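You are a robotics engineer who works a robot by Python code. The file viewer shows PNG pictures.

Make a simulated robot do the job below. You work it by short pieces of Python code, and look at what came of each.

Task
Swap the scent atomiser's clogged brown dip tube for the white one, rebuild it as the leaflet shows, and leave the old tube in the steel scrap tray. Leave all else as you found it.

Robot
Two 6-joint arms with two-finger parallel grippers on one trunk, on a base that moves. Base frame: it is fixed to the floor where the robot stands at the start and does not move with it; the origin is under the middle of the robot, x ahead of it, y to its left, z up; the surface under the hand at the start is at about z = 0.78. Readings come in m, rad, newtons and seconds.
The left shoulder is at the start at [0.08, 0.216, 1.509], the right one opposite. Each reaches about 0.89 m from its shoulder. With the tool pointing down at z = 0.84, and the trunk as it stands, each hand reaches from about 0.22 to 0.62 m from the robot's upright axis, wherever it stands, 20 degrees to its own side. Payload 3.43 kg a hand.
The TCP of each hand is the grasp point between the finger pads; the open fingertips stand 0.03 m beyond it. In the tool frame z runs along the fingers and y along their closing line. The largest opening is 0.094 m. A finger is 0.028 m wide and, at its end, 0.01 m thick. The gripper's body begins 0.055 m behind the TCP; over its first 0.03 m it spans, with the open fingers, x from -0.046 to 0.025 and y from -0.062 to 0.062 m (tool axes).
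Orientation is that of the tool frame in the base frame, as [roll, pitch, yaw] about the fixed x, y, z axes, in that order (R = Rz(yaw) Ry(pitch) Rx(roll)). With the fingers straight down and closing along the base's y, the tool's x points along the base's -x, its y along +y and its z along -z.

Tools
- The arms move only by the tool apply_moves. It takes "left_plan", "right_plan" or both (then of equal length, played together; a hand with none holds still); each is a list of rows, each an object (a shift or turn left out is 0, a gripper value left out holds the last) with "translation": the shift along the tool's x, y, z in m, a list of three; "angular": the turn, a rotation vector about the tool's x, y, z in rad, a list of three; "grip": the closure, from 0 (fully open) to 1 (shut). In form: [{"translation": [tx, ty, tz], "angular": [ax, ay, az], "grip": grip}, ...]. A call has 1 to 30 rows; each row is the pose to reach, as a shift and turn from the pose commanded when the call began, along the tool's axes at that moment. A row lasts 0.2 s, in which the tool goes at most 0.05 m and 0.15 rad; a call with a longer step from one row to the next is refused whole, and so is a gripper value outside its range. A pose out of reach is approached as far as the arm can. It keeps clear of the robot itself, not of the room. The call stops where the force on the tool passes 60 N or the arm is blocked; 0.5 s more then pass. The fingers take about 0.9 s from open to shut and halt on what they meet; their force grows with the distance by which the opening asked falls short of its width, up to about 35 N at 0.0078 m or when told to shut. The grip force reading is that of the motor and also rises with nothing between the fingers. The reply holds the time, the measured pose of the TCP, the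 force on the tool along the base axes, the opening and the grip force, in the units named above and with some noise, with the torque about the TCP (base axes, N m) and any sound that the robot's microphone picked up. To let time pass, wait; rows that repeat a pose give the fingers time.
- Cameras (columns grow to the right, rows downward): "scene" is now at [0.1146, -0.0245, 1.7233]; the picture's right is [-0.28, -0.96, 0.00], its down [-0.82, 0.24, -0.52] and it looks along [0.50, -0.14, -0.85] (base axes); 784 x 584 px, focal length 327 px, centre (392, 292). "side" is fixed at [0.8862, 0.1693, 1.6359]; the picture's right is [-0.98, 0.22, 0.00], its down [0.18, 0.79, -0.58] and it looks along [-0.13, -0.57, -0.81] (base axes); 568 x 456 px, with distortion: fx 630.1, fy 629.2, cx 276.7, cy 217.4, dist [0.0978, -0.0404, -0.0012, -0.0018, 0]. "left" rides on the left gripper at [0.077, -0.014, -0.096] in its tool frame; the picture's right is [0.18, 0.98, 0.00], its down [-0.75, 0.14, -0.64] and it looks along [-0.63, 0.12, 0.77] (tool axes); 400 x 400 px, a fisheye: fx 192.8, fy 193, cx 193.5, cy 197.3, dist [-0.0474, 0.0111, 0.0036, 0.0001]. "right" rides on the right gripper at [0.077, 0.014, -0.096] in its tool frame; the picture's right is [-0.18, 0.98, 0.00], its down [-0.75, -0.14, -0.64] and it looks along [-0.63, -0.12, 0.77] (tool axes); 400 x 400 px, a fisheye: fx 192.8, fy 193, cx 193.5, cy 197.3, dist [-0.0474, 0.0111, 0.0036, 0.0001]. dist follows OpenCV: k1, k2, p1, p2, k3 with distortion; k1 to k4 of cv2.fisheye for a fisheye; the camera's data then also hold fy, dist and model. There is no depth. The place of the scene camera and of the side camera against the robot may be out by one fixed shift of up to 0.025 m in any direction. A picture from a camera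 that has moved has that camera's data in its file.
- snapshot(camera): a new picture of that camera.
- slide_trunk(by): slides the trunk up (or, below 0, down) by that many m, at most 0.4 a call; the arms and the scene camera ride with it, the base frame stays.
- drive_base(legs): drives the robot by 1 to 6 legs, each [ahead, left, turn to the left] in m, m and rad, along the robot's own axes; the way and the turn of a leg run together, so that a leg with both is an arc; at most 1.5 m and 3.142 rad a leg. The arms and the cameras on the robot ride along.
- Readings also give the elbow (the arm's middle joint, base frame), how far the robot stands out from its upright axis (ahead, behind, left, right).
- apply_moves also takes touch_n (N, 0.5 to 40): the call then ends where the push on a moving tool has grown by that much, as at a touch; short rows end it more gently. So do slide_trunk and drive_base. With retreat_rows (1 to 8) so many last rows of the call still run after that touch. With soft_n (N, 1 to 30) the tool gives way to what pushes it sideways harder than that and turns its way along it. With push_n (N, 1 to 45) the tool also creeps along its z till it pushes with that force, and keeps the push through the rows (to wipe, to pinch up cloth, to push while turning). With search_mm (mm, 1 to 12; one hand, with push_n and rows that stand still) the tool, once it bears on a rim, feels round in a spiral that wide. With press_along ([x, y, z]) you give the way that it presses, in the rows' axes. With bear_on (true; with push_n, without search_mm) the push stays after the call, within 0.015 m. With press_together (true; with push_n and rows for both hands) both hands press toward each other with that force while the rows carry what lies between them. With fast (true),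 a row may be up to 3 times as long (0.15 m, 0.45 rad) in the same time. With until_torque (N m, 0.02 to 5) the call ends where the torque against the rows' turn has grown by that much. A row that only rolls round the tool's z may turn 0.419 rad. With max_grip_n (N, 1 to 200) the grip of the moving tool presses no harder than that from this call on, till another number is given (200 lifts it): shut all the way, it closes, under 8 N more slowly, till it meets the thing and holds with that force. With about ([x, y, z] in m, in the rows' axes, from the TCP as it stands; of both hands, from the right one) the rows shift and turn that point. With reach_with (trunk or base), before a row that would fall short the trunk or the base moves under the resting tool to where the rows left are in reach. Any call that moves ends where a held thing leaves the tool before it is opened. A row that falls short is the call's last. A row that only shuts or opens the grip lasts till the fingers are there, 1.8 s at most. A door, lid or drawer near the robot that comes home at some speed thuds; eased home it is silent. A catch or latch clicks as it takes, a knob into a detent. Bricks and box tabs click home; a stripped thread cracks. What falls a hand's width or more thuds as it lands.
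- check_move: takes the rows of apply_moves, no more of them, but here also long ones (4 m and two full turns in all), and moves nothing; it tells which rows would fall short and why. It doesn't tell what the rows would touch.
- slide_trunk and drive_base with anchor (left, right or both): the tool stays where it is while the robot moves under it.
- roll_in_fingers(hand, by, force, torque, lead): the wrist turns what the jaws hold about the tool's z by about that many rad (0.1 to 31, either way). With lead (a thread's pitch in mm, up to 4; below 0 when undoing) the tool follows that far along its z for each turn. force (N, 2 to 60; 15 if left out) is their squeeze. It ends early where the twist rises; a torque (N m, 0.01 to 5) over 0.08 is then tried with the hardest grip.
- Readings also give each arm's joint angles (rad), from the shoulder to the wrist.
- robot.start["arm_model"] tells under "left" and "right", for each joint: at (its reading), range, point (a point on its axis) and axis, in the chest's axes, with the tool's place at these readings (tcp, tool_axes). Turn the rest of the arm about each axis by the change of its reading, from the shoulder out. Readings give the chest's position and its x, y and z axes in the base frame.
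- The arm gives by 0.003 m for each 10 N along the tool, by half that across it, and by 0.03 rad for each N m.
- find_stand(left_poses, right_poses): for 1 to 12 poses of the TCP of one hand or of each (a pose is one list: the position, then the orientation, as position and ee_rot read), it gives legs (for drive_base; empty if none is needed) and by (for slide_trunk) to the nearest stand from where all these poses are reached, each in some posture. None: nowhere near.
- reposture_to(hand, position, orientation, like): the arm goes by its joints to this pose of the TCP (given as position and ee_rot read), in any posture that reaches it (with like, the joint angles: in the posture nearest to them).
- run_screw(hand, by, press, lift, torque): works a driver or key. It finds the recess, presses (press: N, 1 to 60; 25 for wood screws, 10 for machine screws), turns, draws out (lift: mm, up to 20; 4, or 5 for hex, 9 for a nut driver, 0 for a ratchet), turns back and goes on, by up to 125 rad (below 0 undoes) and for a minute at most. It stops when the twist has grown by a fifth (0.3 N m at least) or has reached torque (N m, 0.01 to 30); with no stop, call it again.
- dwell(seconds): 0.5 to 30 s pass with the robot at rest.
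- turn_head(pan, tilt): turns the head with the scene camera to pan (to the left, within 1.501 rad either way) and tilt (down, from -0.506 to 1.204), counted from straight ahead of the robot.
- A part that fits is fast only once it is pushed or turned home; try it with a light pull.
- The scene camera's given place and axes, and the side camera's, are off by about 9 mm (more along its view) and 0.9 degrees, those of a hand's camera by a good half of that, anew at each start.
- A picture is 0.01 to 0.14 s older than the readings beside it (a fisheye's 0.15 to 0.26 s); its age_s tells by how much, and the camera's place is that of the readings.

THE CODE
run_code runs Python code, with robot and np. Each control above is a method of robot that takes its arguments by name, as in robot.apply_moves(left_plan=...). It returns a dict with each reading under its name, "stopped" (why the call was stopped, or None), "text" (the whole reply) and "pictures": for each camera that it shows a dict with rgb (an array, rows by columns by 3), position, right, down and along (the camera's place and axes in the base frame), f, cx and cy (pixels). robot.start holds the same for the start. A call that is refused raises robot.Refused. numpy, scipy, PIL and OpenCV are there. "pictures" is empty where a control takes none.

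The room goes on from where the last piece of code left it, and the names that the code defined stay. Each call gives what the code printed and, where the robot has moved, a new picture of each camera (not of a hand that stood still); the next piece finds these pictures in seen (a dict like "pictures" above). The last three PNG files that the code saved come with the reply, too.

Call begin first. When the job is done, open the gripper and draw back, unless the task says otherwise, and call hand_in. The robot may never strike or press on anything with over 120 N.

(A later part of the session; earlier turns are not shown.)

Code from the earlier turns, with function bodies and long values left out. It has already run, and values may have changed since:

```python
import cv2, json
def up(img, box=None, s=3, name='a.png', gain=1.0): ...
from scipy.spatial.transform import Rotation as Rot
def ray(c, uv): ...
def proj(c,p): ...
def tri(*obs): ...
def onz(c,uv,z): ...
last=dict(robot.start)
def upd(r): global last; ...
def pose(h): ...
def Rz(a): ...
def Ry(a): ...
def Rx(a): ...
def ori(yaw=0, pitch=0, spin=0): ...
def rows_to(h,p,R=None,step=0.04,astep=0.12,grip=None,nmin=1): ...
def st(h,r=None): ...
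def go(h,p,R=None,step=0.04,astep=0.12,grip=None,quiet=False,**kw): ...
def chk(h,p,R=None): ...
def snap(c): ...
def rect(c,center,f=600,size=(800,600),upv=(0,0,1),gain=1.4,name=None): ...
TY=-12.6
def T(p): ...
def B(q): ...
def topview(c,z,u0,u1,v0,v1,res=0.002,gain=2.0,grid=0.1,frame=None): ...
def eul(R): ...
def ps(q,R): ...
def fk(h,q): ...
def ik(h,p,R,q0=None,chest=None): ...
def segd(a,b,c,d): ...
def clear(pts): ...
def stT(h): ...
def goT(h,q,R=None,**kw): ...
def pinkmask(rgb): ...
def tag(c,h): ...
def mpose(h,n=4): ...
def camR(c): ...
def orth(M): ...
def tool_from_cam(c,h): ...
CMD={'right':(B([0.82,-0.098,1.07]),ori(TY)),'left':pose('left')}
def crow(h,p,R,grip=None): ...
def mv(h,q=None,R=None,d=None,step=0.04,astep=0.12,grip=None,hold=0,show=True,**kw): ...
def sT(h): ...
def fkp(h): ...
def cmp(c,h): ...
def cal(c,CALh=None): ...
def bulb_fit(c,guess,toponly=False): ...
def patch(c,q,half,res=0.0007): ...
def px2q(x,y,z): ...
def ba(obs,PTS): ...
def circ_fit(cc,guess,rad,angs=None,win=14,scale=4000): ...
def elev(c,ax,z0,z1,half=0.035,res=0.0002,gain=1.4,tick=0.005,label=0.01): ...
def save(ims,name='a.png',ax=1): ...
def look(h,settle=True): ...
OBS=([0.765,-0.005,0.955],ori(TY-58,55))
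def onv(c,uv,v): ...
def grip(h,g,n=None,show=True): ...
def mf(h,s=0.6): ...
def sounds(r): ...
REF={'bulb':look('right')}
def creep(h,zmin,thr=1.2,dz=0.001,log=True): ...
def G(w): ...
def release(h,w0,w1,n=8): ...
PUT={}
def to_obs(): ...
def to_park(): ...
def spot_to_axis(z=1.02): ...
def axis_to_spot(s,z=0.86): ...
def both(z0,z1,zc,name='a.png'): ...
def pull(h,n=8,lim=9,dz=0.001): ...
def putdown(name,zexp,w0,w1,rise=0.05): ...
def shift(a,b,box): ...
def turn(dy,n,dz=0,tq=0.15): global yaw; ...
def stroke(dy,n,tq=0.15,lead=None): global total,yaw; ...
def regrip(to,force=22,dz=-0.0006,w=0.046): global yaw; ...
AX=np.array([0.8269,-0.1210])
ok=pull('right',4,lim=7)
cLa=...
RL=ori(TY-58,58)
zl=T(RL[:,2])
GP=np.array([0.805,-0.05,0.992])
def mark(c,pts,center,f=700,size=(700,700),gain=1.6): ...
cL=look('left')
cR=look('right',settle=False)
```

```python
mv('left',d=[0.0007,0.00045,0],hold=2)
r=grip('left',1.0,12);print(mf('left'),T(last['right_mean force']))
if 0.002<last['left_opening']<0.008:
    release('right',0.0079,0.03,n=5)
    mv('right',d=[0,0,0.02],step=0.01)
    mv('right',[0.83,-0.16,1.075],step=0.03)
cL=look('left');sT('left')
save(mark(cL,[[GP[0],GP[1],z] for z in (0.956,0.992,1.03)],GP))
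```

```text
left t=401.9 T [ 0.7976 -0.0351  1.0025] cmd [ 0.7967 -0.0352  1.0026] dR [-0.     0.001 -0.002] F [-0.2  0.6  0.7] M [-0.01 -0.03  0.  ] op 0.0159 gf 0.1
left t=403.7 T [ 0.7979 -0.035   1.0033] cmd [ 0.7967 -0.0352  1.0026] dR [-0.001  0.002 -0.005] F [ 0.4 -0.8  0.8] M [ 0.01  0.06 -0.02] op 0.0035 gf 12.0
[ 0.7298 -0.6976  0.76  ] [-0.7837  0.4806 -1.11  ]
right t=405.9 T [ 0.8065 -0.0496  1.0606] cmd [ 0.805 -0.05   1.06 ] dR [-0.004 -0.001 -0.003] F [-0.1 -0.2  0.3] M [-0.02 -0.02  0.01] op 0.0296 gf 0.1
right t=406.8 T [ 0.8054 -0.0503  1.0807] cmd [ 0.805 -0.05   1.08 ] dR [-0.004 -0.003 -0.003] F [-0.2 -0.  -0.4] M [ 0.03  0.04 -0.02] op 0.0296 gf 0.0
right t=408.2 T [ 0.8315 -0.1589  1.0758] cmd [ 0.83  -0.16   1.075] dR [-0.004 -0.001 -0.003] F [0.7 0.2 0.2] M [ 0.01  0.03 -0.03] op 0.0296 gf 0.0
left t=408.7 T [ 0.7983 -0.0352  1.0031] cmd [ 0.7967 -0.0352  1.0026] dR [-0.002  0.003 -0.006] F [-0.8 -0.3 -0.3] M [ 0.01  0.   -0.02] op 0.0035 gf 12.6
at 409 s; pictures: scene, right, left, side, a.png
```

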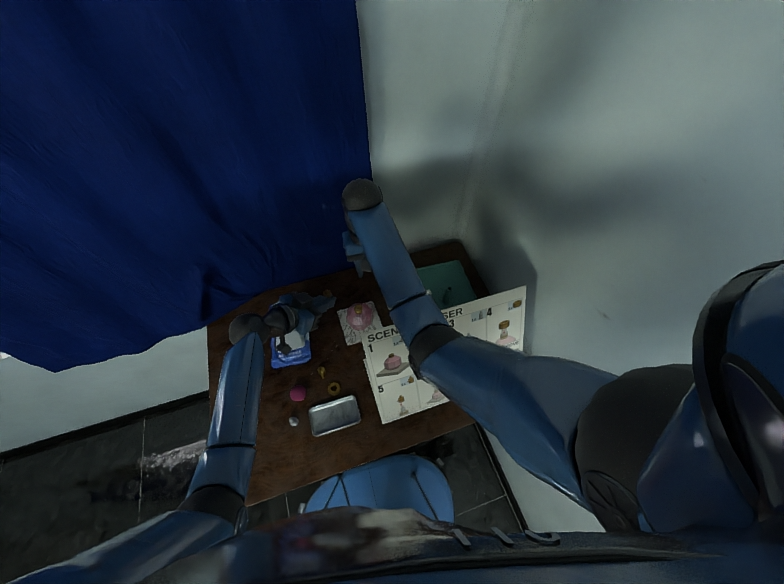

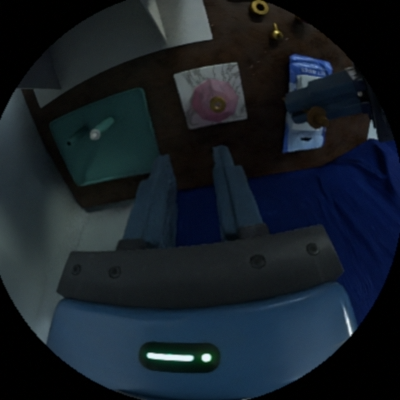

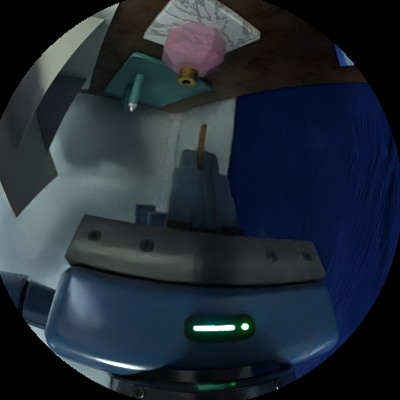

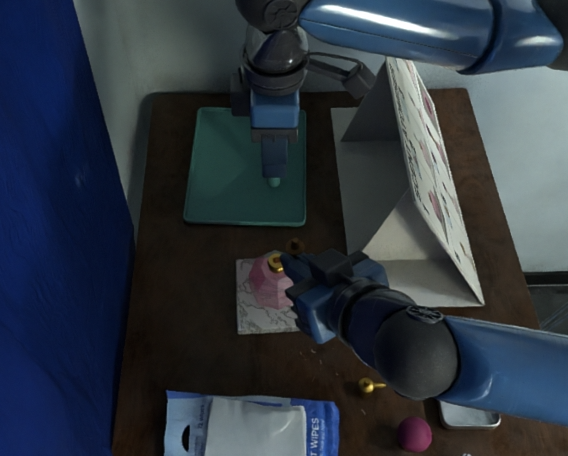

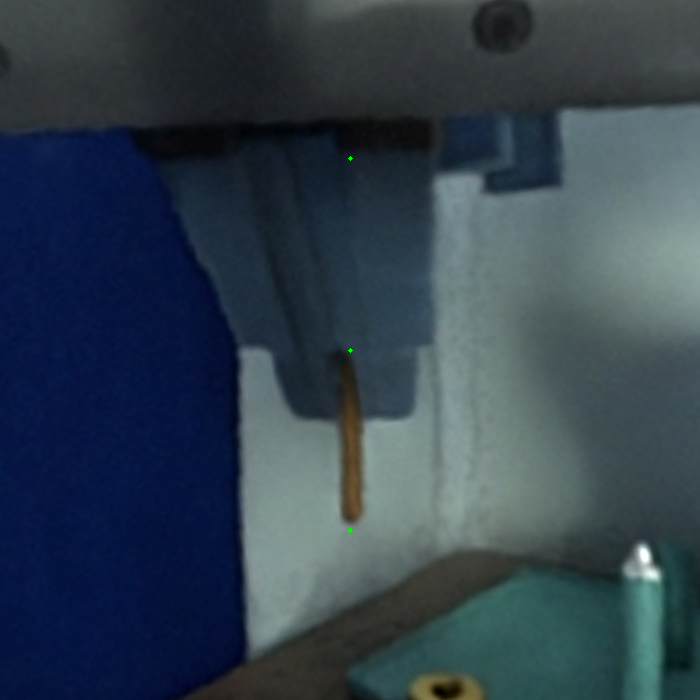

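```python
save(topview(cal(PUT['collar_above']),0.795,0.5,0.74,-0.14,0.16,res=0.0004,gain=1.3,grid=0.02),'b.png')
RD=ori(TY-88,-8)
way=[([0.72,0.04,0.99],ori(TY-65,35)),([0.60,0.03,0.94],ori(TY-80,5)),([0.578,0.003,0.88],RD),([0.578,0.003,0.819],RD)]
print(robot.check_move(left_plan=[crow('left',B(q),R) for q,R in way])['text'])
for q,R in way:
    qq,e,pts=ik('left',B(q),R);print(np.round(qq,2),'%.4f %.3f'%(e,clear(pts)),T(pts[3]))
```

```text
every row is in reach
[-0.11 -0.03  0.    1.76  0.52 -1.4  -1.03] 0.0000 0.272 [0.3529 0.1812 1.1454]
[-0.47 -0.15  0.    1.83  0.07 -1.63 -0.92] 0.0000 0.194 [0.3117 0.1917 1.1448]
[-0.69 -0.06  0.    1.55 -0.1  -1.59 -0.84] 0.0000 0.126 [0.3378 0.1748 1.1447]
[-0.69 -0.01  0.    1.3  -0.11 -1.38 -0.82] 0.0000 0.122 [0.3524 0.1627 1.146 ]
at 409 s; pictures: scene, side, b.png
```

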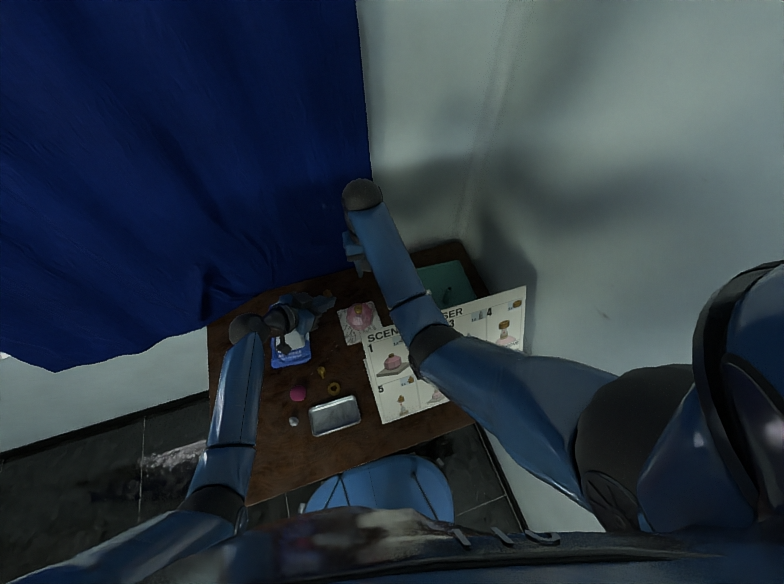

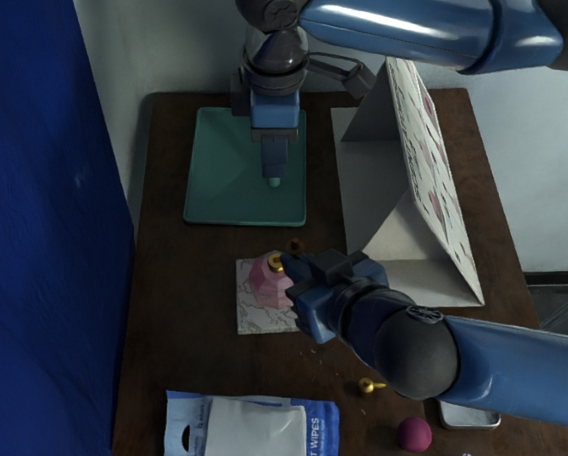

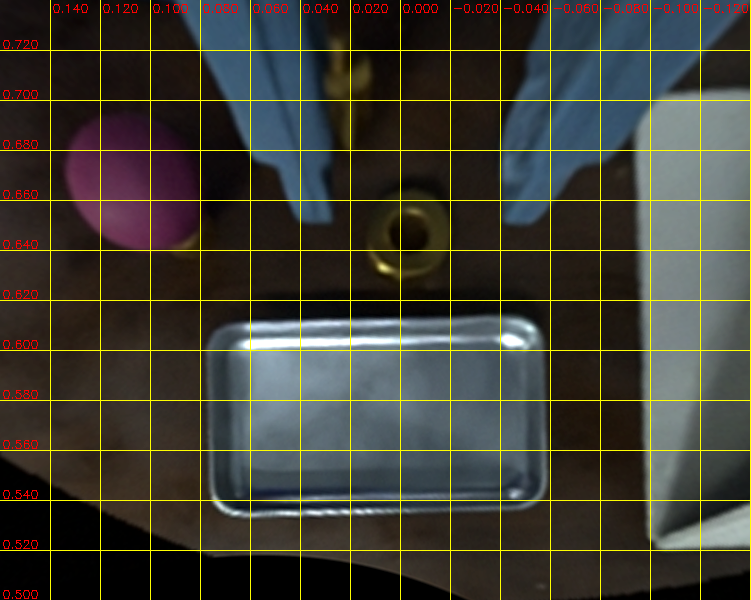

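```python
mv('left',*way[0],step=0.025)
mv('left',*way[1],step=0.025)
mv('left',[0.574,0.013,0.86],RD,step=0.02)
mv('left',[0.574,0.013,0.820],RD,step=0.005,touch_n=3,hold=2)
cL=look('left')
save([mark(cL,[],[0.574,0.013,0.79],f=600),cv2.resize(snap('side')['rgb'][280:455,385:560],(700,700),interpolation=cv2.INTER_CUBIC)])
```

```text
left t=410.3 T [0.721  0.0407 0.989 ] cmd [0.72 0.04 0.99] dR [-0.002 -0.001 -0.002] F [-0.4 -0.3 -0.5] M [ 0.01 -0.03 -0.03] op 0.0035 gf 12.7
left t=411.9 T [0.5985 0.0323 0.9386] cmd [0.6  0.03 0.94] dR [-0.002  0.    -0.002] F [ 0.2  0.3 -0.4] M [-0.02 -0.01  0.  ] op 0.0035 gf 12.5
left t=413.4 T [0.5734 0.0122 0.8621] cmd [0.574 0.013 0.86 ] dR [-0.004 -0.001 -0.001] F [-0.5 -0.2  0.4] M [-0.04  0.02 -0.02] op 0.0035 gf 11.9
!! stopped in row 10 (left hand): the force on the tool changed by as much as was asked; the commanded pose now lies on the row's line, as far along as the tool got []
left t=415.8 T [0.5753 0.0139 0.8211] cmd [0.5753 0.0139 0.8211] dR [0. 0. 0.] F [-0.   0.1  1.8] M [ 0.05 -0.02  0.04] op 0.0035 gf 12.1
at 416 s; pictures: scene, left, side, a.png
```

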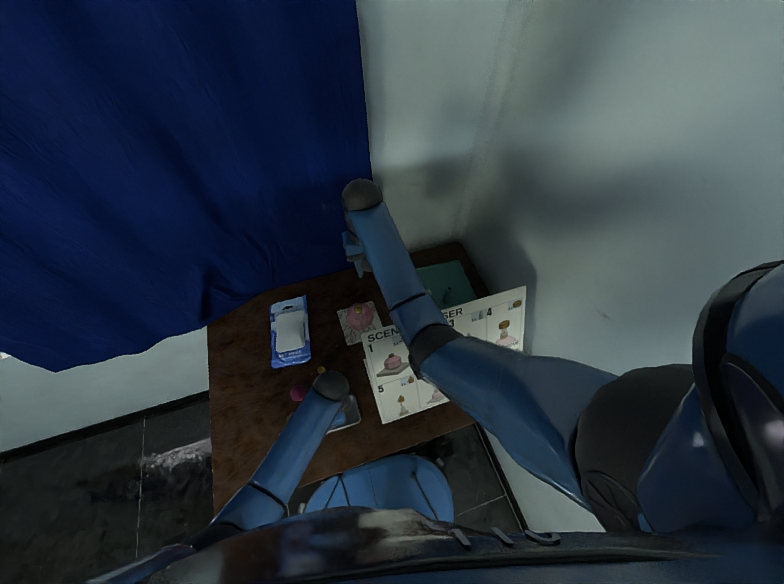

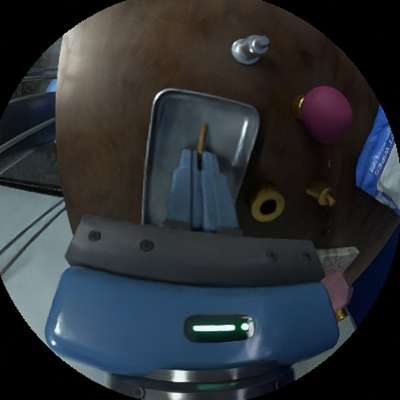

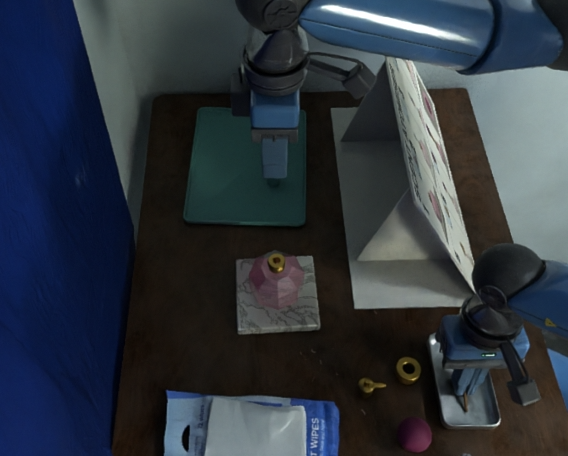

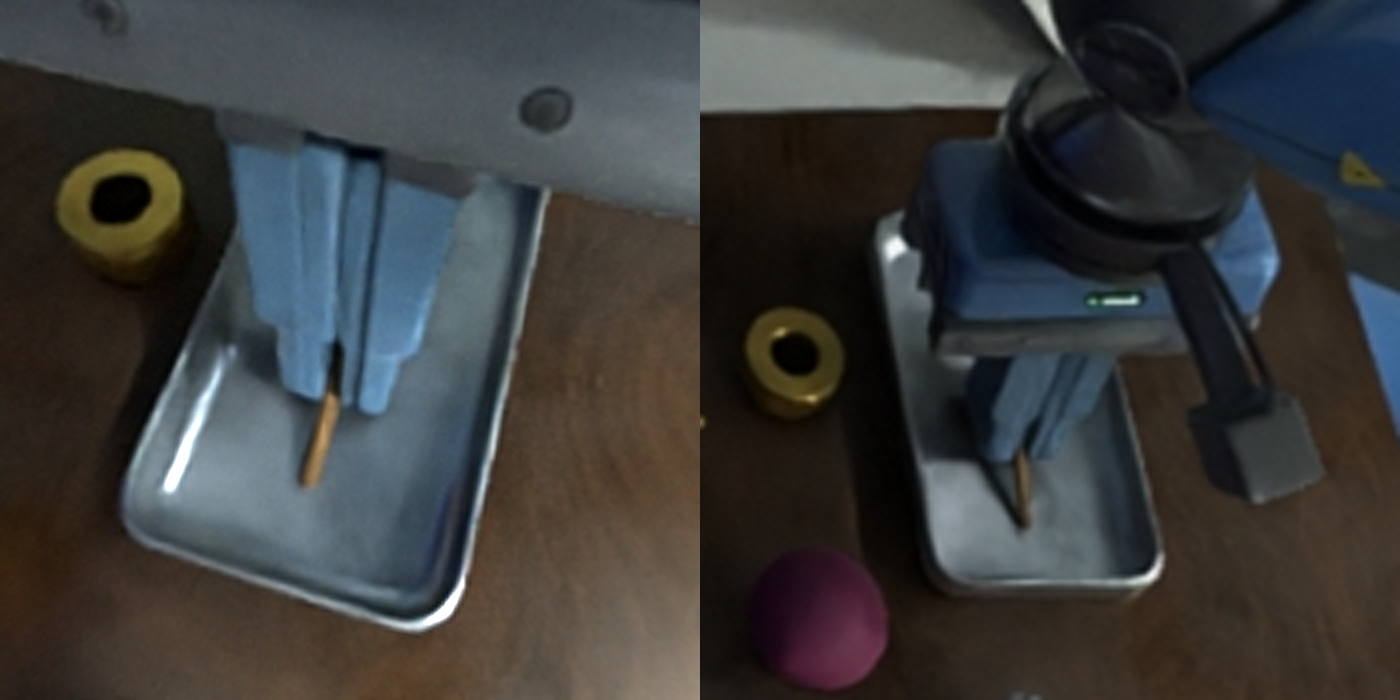

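```python
CMD['left']=(B([0.574,0.013,0.821]),RD)
def mv(h,q=None,R=None,d=None,step=0.04,astep=0.12,grip=None,hold=0,show=True,**kw):
    p0,R0=CMD[h]
    p=p0.copy() if q is None else B(q)
    if d is not None:p=p+B(d)
    if R is None:R=R0
    w=Rot.from_matrix(R0.T@R).as_rotvec()
    n=int(max(1,np.ceil(np.linalg.norm(p-p0)/step-1e-6),np.ceil(np.linalg.norm(w)/astep-1e-6)))
    rows=[crow(h,p0+(p-p0)*i/n,R0@Rot.from_rotvec(w*i/n).as_matrix(),grip) for i in range(1,n+1)]
    rows+=[rows[-1]]*hold
    assert len(rows)<=30,len(rows)
    r=upd(robot.apply_moves(**{h+'_plan':rows},**kw))
    odd=[k for k in r if 'reach' in k or 'short' in k]
    if r['stopped'] and "row's line" in r['stopped'] and np.linalg.norm(w)<1e-6:
        e=(p-p0)/np.linalg.norm(p-p0);CMD[h]=(p0+e*((pose(h)[0]-p0)@e),R);print('!!',r['stopped'])
    elif r['stopped'] or odd or 'push_n' in kw or 'soft_n' in kw:
        CMD[h]=pose(h)
        print('!!',r['stopped'],[(k,r[k]) for k in odd])
    else: CMD[h]=(p,R)
    if 'heard' in r:print('  HEARD',r['heard'])
    if show:sT(h)
    return r
release('left',0.004,0.026,n=6)
upd(robot.dwell(seconds=1.0))
mv('left',d=[0,0,0.08],step=0.012)
cL=look('left')
save([mark(cL,[],[0.574,0.013,0.79],f=900),cv2.resize(snap('side')['rgb'][280:455,385:560],(700,700),interpolation=cv2.INTER_CUBIC)])
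```

```text
left t=418.1 T [0.575  0.0143 0.821 ] cmd [0.574 0.013 0.821] dR [-0.002  0.    -0.001] F [ 0.4 -0.6  1. ] M [ 0.01  0.01 -0.02] op 0.0264 gf 0.2
left t=420.9 T [0.5746 0.0129 0.9014] cmd [0.574 0.013 0.901] dR [-0.004  0.    -0.001] F [-0.6  0.2 -0.1] M [ 0.03 -0.   -0.01] op 0.0264 gf 0.2
at 421 s; pictures: scene, left, side, a.png
```

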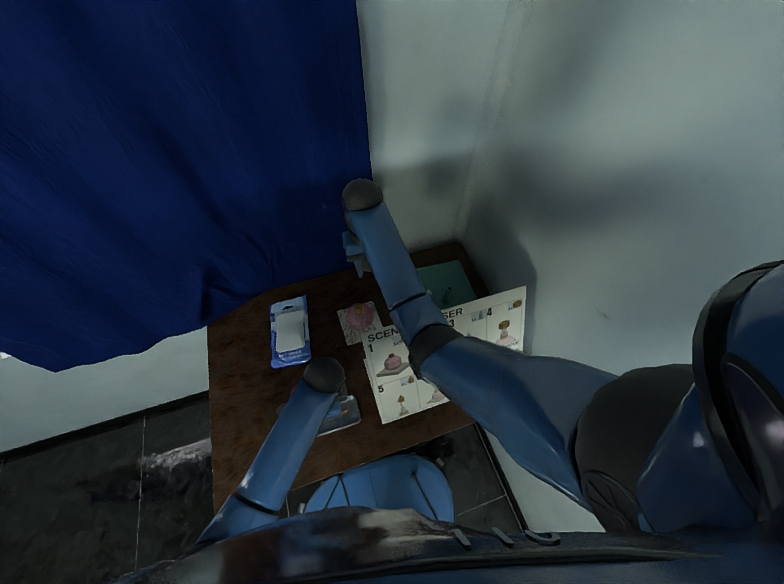

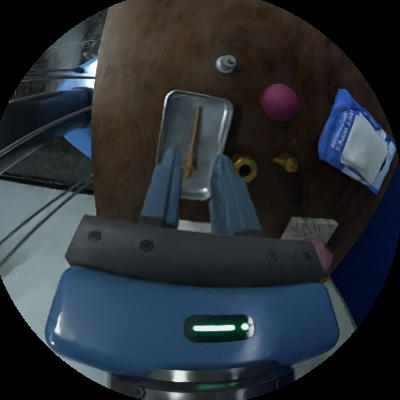

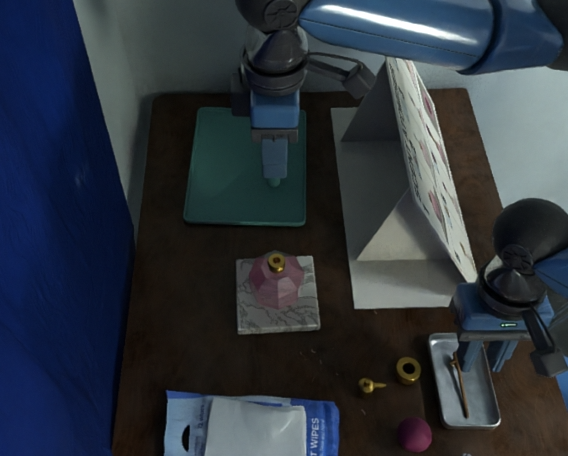

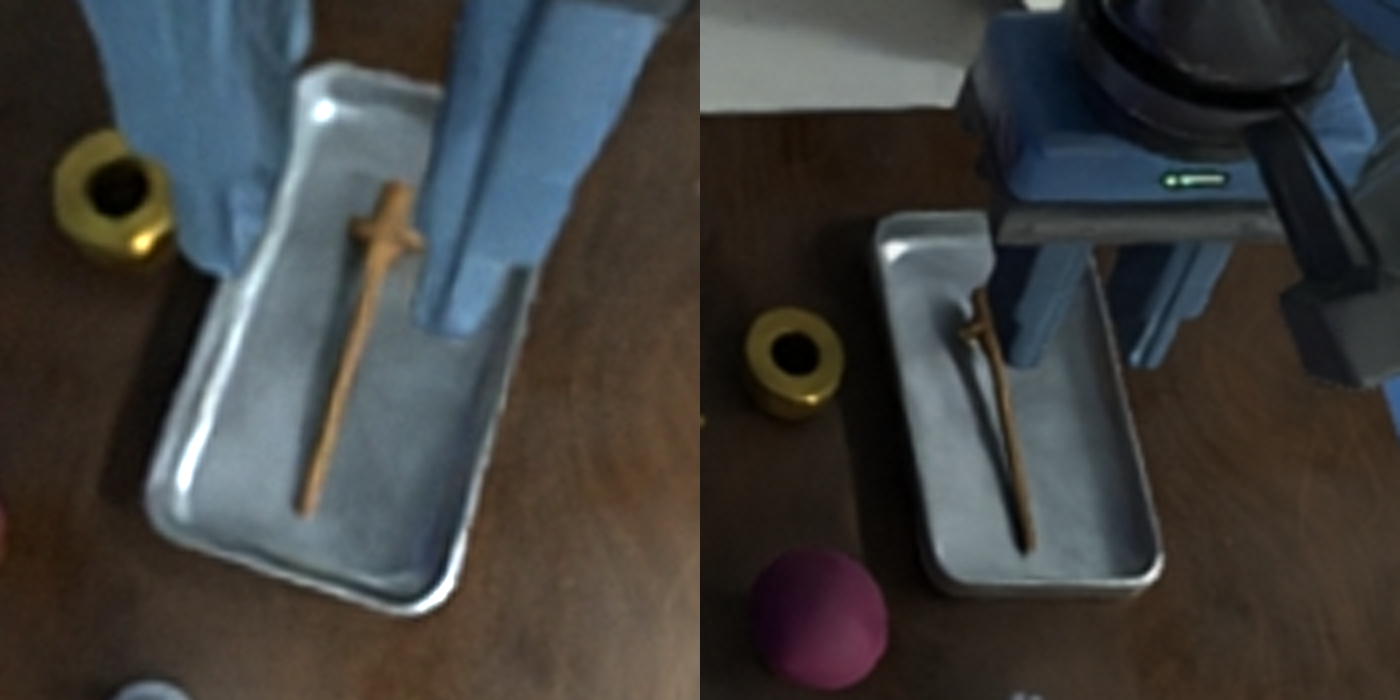

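```python
mv('left',[0.60,0.04,0.96],ori(TY-80,5),step=0.03,grip=0.0)
mv('left',[0.74,0.08,1.0],ori(TY-50,48),step=0.03)
mv('left',*OBS)
W=np.array([0.831,-0.337])
for z in (0.97,0.93,0.90,0.89):
    qq,e,pts=ik('right',B([*W,z]),ori(TY));print(z,np.round(qq,2),'%.4f %.3f'%(e,clear(pts)))
qq,e,pts=ik('right',B([*AX,0.907]),ori(TY));print('collar was',clear(pts))
mv('right',[*W,1.05],step=0.03,grip=G(0.04))
mv('right',[*W,0.96],step=0.02)
WV=[]
for y in (0,90,-70,0):
    mv('right',R=ori(TY+y),astep=0.2,show=False,hold=1);c=look('right');cmp(c,'right');c['tp'],c['tR']=c['cmd'];WV.append(c)
save([mark(c,[[*W,0.87]],[*W,0.87],f=1500,size=(400,400),gain=1.2) for c in WV])
```

```text
left t=422.6 T [0.6005 0.0418 0.9602] cmd [0.6  0.04 0.96] dR [-0.006 -0.003 -0.001] F [0.8 0.7 0.6] M [-0.03  0.03 -0.01] op 0.0941 gf 0.1
left t=424.7 T [0.7414 0.0805 1.0016] cmd [0.74 0.08 1.  ] dR [-0.004 -0.     0.003] F [-0.  1.  0.] M [-0.01  0.04 -0.04] op 0.0941 gf 0.0
left t=425.8 T [ 0.7662 -0.0054  0.9557] cmd [ 0.765 -0.005  0.955] dR [-0.009  0.005 -0.001] F [-0.9 -0.3 -0.3] M [ 0.01 -0.02 -0.06] op 0.0941 gf 0.1
0.97 [ 0.18  0.46  0.    1.15 -0.   -1.61 -0.18] 0.0000 0.125
0.93 [ 0.18  0.48  0.    0.99 -0.   -1.47 -0.18] 0.0000 0.107
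0.9 [ 0.18  0.51  0.    0.83 -0.   -1.35 -0.18] 0.0000 0.094
0.89 [ 0.18  0.53  0.    0.77 -0.   -1.3  -0.18] 0.0000 0.091
collar was 0.09874186307957415
right t=427.4 T [ 0.8335 -0.3368  1.048 ] cmd [ 0.831 -0.337  1.05 ] dR [-0.005 -0.001 -0.003] F [-0.6  1.1  0. ] M [ 0.02 -0.04  0.  ] op 0.0396 gf 0.1
right t=428.9 T [ 0.8343 -0.3362  0.9574] cmd [ 0.831 -0.337  0.96 ] dR [-0.004 -0.001 -0.003] F [-0.7  0.1  0.1] M [-0.04 -0.01  0.01] op 0.0396 gf 0.2
  read-cmd [ 2.9  0.8 -2.2] cam-cmd [ 2.  -0.4 -2.7] fk-cmd [ 2.8  1.1 -2.5] camrot [-0.0034  0.0003 -0.0047]
  read-cmd [3.4 1.8 0.6] cam-cmd [ 2.9 -0.4 -0.9] fk-cmd [ 3.2  2.  -1. ] camrot [-0.0011 -0.0038 -0.0045]
  read-cmd [ 3.3  2.2 -1.4] cam-cmd [ 2.   1.2 -0. ] fk-cmd [ 2.5  2.6 -0.9] camrot [-0.0039  0.0027 -0.0036]
  read-cmd [ 3.   1.8 -1.5] cam-cmd [ 0.7  0.5 -1.6] fk-cmd [ 2.   1.5 -1.3] camrot [-0.0036 -0.0017 -0.0032]
at 438 s; pictures: scene, right, left, side, a.png
```

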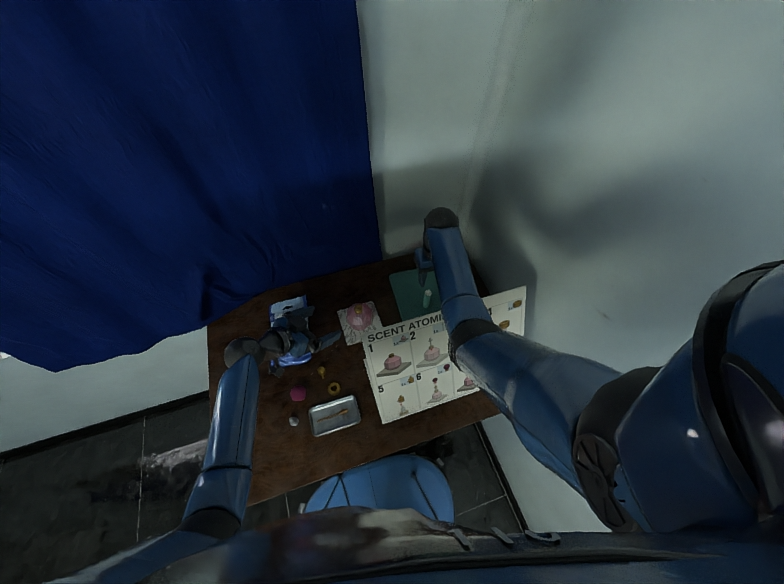

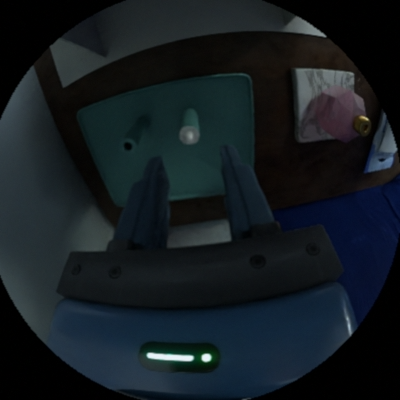

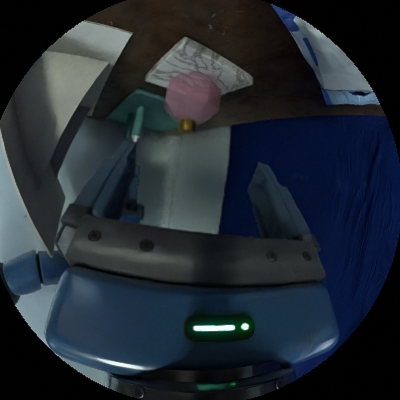

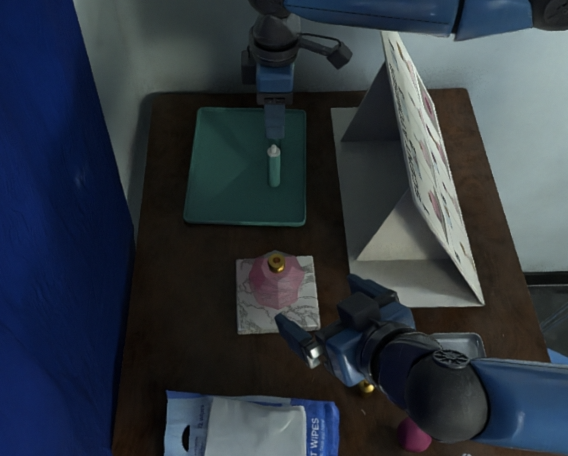

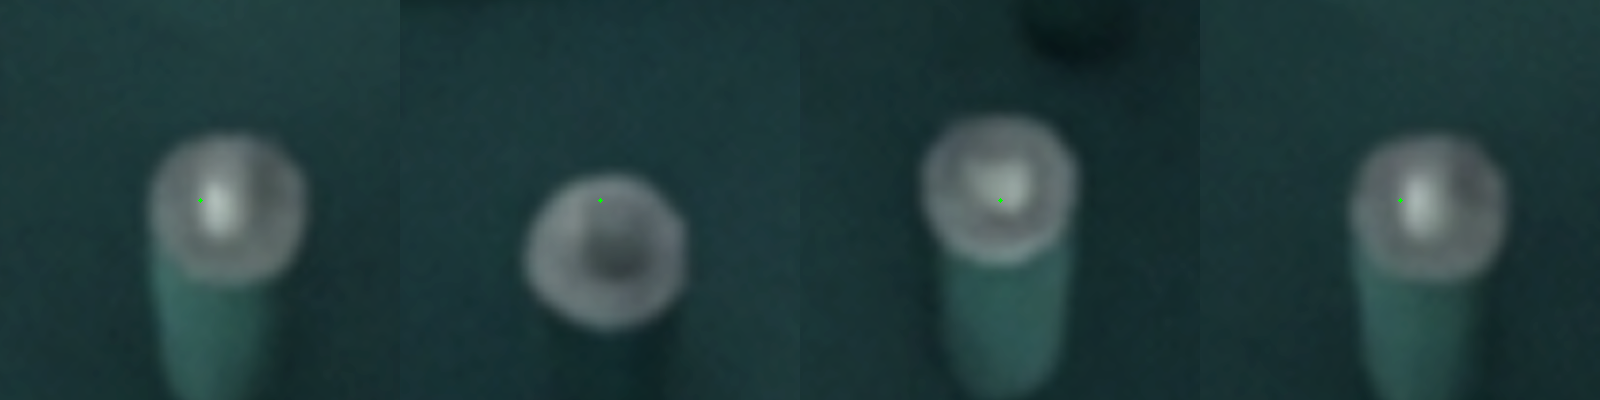

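```python
def flange(c,g):
    cc=cal(c);D=np.linalg.norm(cc['position']-B(g))
    rc=rect(cc,B(g),f=6000*D,size=(300,300),gain=1)
    r=cv2.GaussianBlur(rc['rgb'][...,0].astype(float),(0,0),2)
    bg=np.median(r);n,lab,stt,cen=cv2.connectedComponentsWithStats((r>bg+25).astype(np.uint8));k=1+np.argmax(stt[1:,4])
    fg=np.percentile(r[lab==k],35);n,lab,stt,cen=cv2.connectedComponentsWithStats((r>(bg+fg)/2).astype(np.uint8));k=1+np.argmax(stt[1:,4])
    cnt=max(cv2.findContours((lab==k).astype(np.uint8),cv2.RETR_EXTERNAL,cv2.CHAIN_APPROX_NONE)[0],key=len)
    (x,y),(a,b),ang=cv2.fitEllipse(cnt);print('  dia',a/6,b/6)
    o,d=ray(rc,(x,y));return cc,proj(cc,o+d*D)
wo=[flange(c,[*W,0.87]) for c in WV]
p,e=tri(*wo);print(T(p),e);WF=T(p)
for c,uv in wo: print(T(onz(c,uv,p[2])))
```

```text
dia 20.002588907877605 22.152547200520832
  dia 20.081405639648438 21.28741963704427
  dia 20.15332794189453 20.21746317545573
  dia 19.929712931315105 21.020875295003254
[ 0.8315 -0.3409  0.8622] [0.0005 0.0006 0.0004 0.0003]
[ 0.8315 -0.3404  0.8622]
[ 0.831  -0.3413  0.8622]
[ 0.8318 -0.3412  0.8622]
[ 0.8318 -0.3408  0.8622]
at 438 s; pictures: none, as the robot has not moved
```

```python
W=WF[:2].copy()
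mv('right',[*W,0.918],step=0.01,grip=G(0.03),hold=2)
c1=look('right')
mv('right',[*W,0.8925],step=0.004,touch_n=3,hold=1)
c2=look('right')
def crop(c,box=(150,105,240,195),s=5,gain=1.8):
    im=c['rgb'][box[1]:box[3],box[0]:box[2]];return cv2.resize(np.clip(im*gain,0,255).astype(np.uint8),None,fx=s,fy=s,interpolation=cv2.INTER_CUBIC)
def grid(im,n=45):
    im=im.copy();im[::n,::3]=(255,255,0);im[::3,::n]=(255,255,0);return im
save([np.hstack([grid(crop(REF['tube_above'])),grid(crop(c1))]),np.hstack([grid(crop(REF['tube_open'])),grid(crop(c2))])],ax=0)
up(snap('side')['rgb'],(220,90,340,200),7,'b.png',1.4)
```

```text
right t=440.3 T [ 0.8351 -0.3396  0.9186] cmd [ 0.8315 -0.3409  0.918 ] dR [-0.005  0.004 -0.004] F [ 0.6 -0.4  0.2] M [-0.01 -0.   -0.02] op 0.031 gf 0.1
right t=442.6 T [ 0.8345 -0.3397  0.892 ] cmd [ 0.8315 -0.3409  0.8925] dR [-0.004 -0.002 -0.   ] F [-0.3  0.2 -0.1] M [ 0.   -0.01  0.  ] op 0.03 gf 0.0
at 443 s; pictures: scene, right, side, a.png, b.png
```

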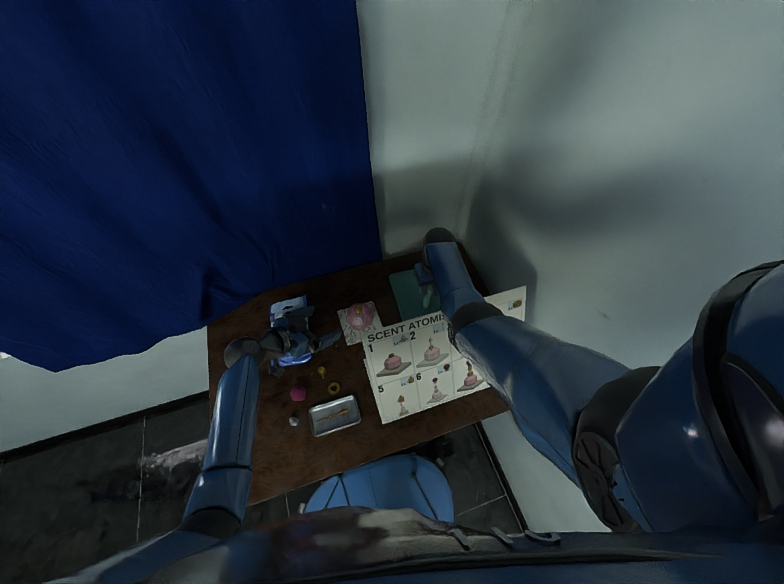

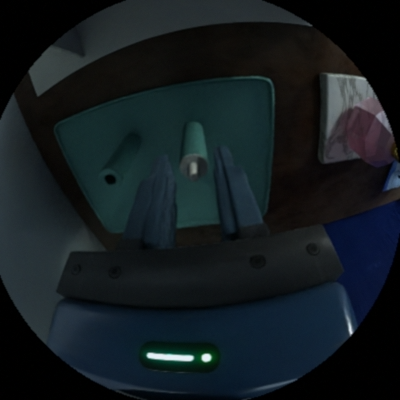

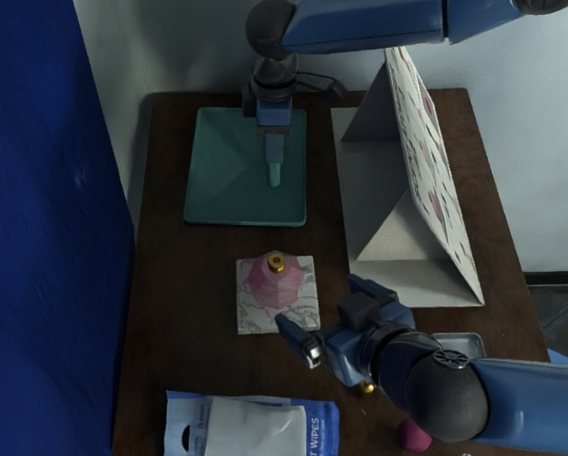

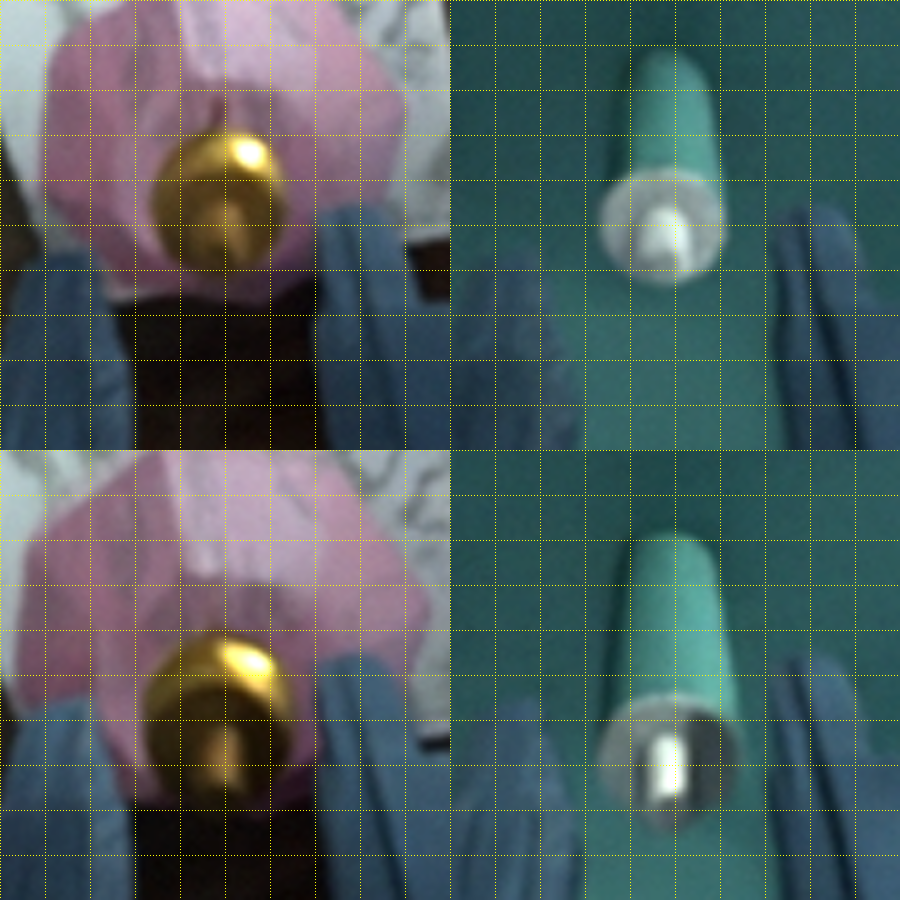

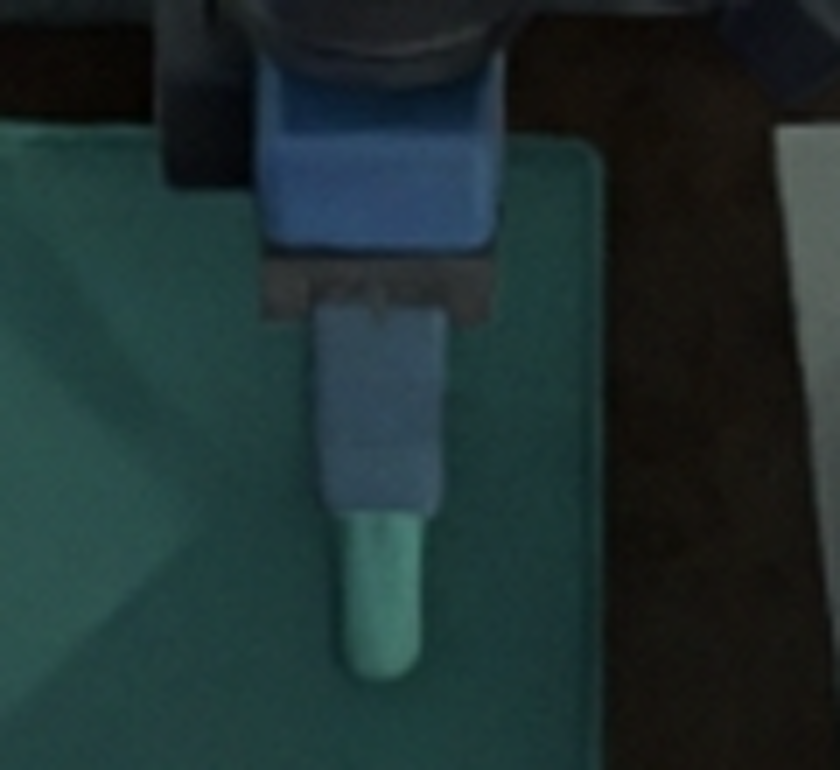

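```python
mv('right',d=[0.0005,0,0.0005],hold=2)
r=grip('right',1.0,15);print(mf('right'))
c3=look('right');WZ=T(CMD['right'][0]).copy()
ok=pull('right',4,lim=5)
if ok:
    mv('right',[*WZ[:2],0.94],step=0.004,hold=1,touch_n=3)
    if not last['stopped']: mv('right',[*WZ[:2],0.99],step=0.004,hold=1,touch_n=3)
c4=look('right')
save([grid(crop(REF['tube_up'])),grid(crop(c3)),grid(crop(c4))])
up(snap('side')['rgb'],(220,70,340,200),7,'b.png',1.4)
```

```text
right t=443.8 T [ 0.8345 -0.3398  0.8927] cmd [ 0.832  -0.3409  0.893 ] dR [-0.004 -0.002 -0.   ] F [-0.  -0.4 -0.2] M [-0.03  0.    0.02] op 0.03 gf 0.0
right t=446.0 T [ 0.835  -0.3402  0.8928] cmd [ 0.832  -0.3409  0.893 ] dR [-0.004 -0.001 -0.   ] F [-0.  -0.3  1.3] M [-0.02  0.02  0.06] op 0.0083 gf 13.0
[-0.1156 -0.3537  0.98  ]
  z 0.8940 read 0.8938 [-0.15 -0.28  0.06] 0.0083
  z 0.8950 read 0.8948 [-0.45  0.02  0.03] 0.0083
  z 0.8960 read 0.8957 [ 0.17  0.25 -0.05] 0.0083
  z 0.8970 read 0.8981 [ 0.18 -0.03  0.11] 0.0083
right t=453.3 T [ 0.8354 -0.3406  0.9388] cmd [ 0.832  -0.3409  0.94  ] dR [-0.004 -0.002 -0.   ] F [0.6 0.1 0.3] M [ 0.    0.04 -0.01] op 0.0083 gf 12.4
right t=456.3 T [ 0.8337 -0.3407  0.9889] cmd [ 0.832  -0.3409  0.99  ] dR [-0.004 -0.001 -0.   ] F [ 0.2 -0.4  1.2] M [ 0.    0.03 -0.01] op 0.0083 gf 12.7
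at 457 s; pictures: scene, right, side, a.png, b.png
```

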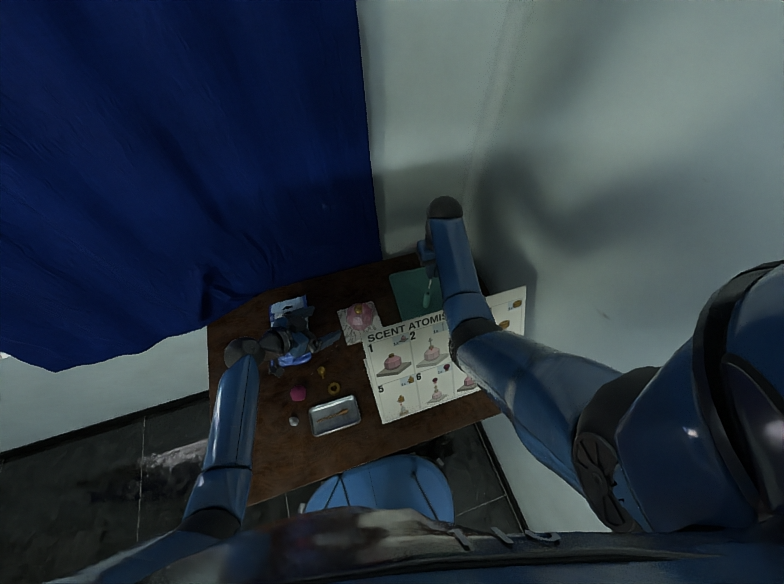

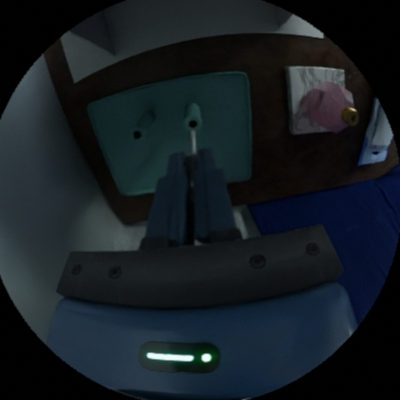

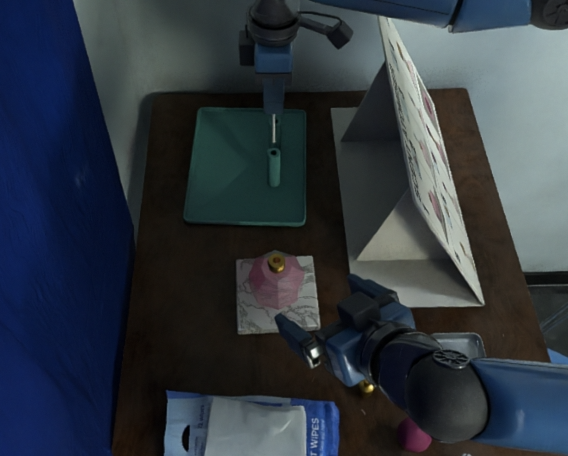

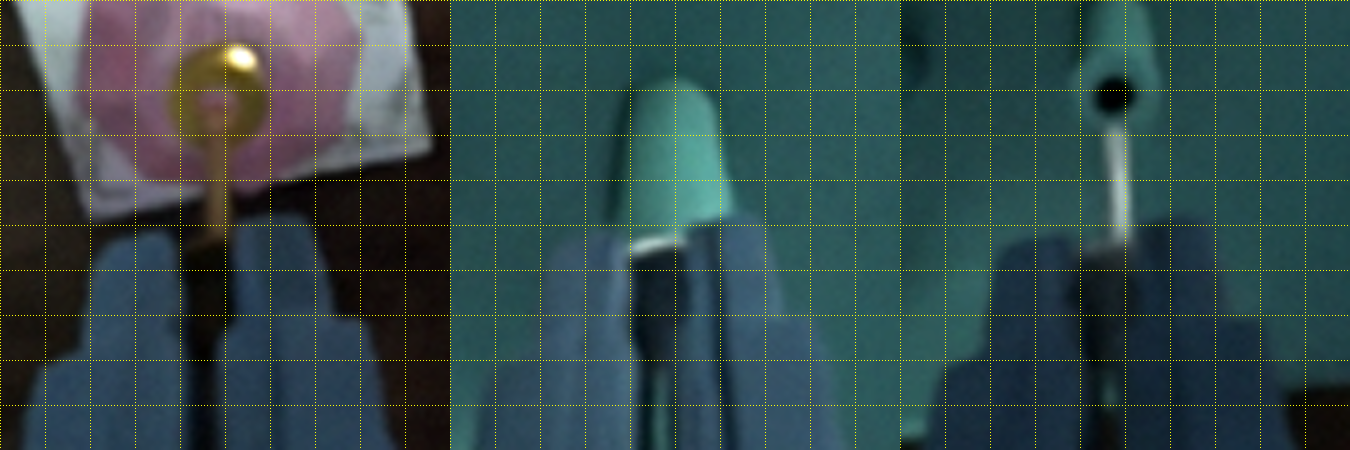

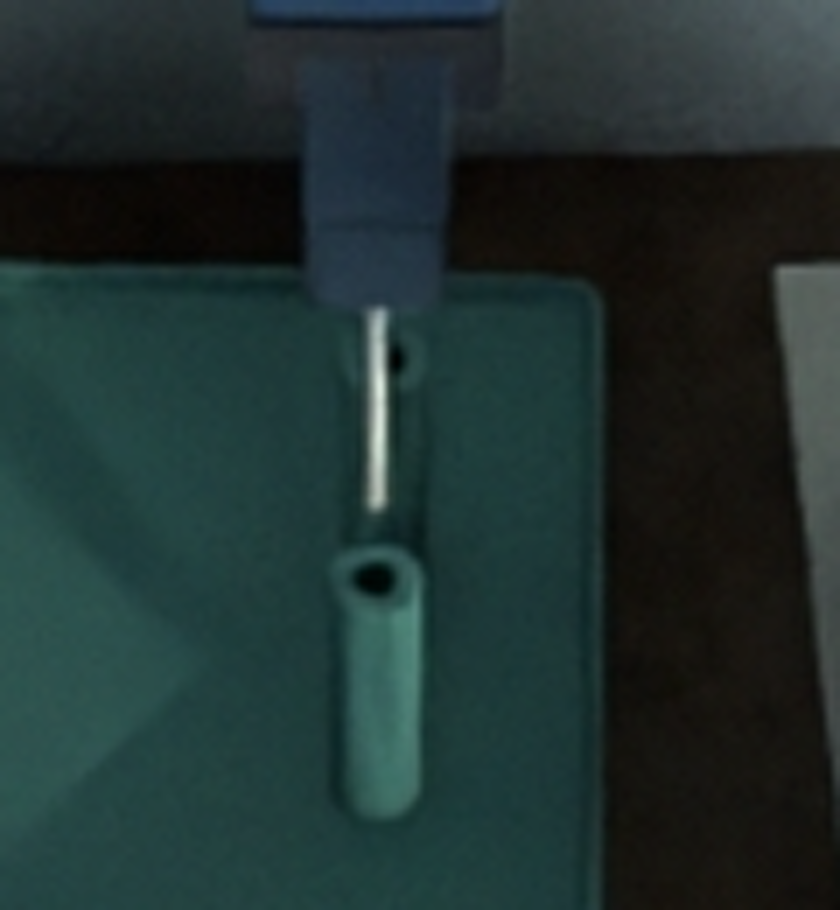

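```python
mv('right',[*WZ[:2],1.03],step=0.02,show=False)
mv('right',[*AX,1.03],step=0.025,show=False)
mv('right',[*AX,1.0],step=0.008,hold=1)
def tri_view(z0,z1,zc,name='a.png'):
    cR=look('right');cL=look('left',settle=False);cS=snap('side')
    e=elev(cL,AX,z0,z1,half=0.03,res=(z1-z0)/700,gain=1.6);H=e.shape[0]
    a=rect(cal(cR),B([AX[0],AX[1],zc]),f=2.6*H,size=(500,H),gain=1.8)['rgb']
    b=cv2.resize(np.clip(cS['rgb'][205:285,252:302]*1.5,0,255).astype(np.uint8),(int(H*50/80),H),interpolation=cv2.INTER_CUBIC)
    save([e,a,b],name);return cR,cL,cS
cR,cL,cS=tri_view(0.87,0.98,0.90)
```

```text
right t=461.1 T [ 0.8289 -0.1197  1.0006] cmd [ 0.8269 -0.121   1.    ] dR [-0.004 -0.001 -0.   ] F [-0.   0.1  0.1] M [-0.01 -0.01 -0.03] op 0.0083 gf 12.0
at 462 s; pictures: scene, right, side, a.png
```

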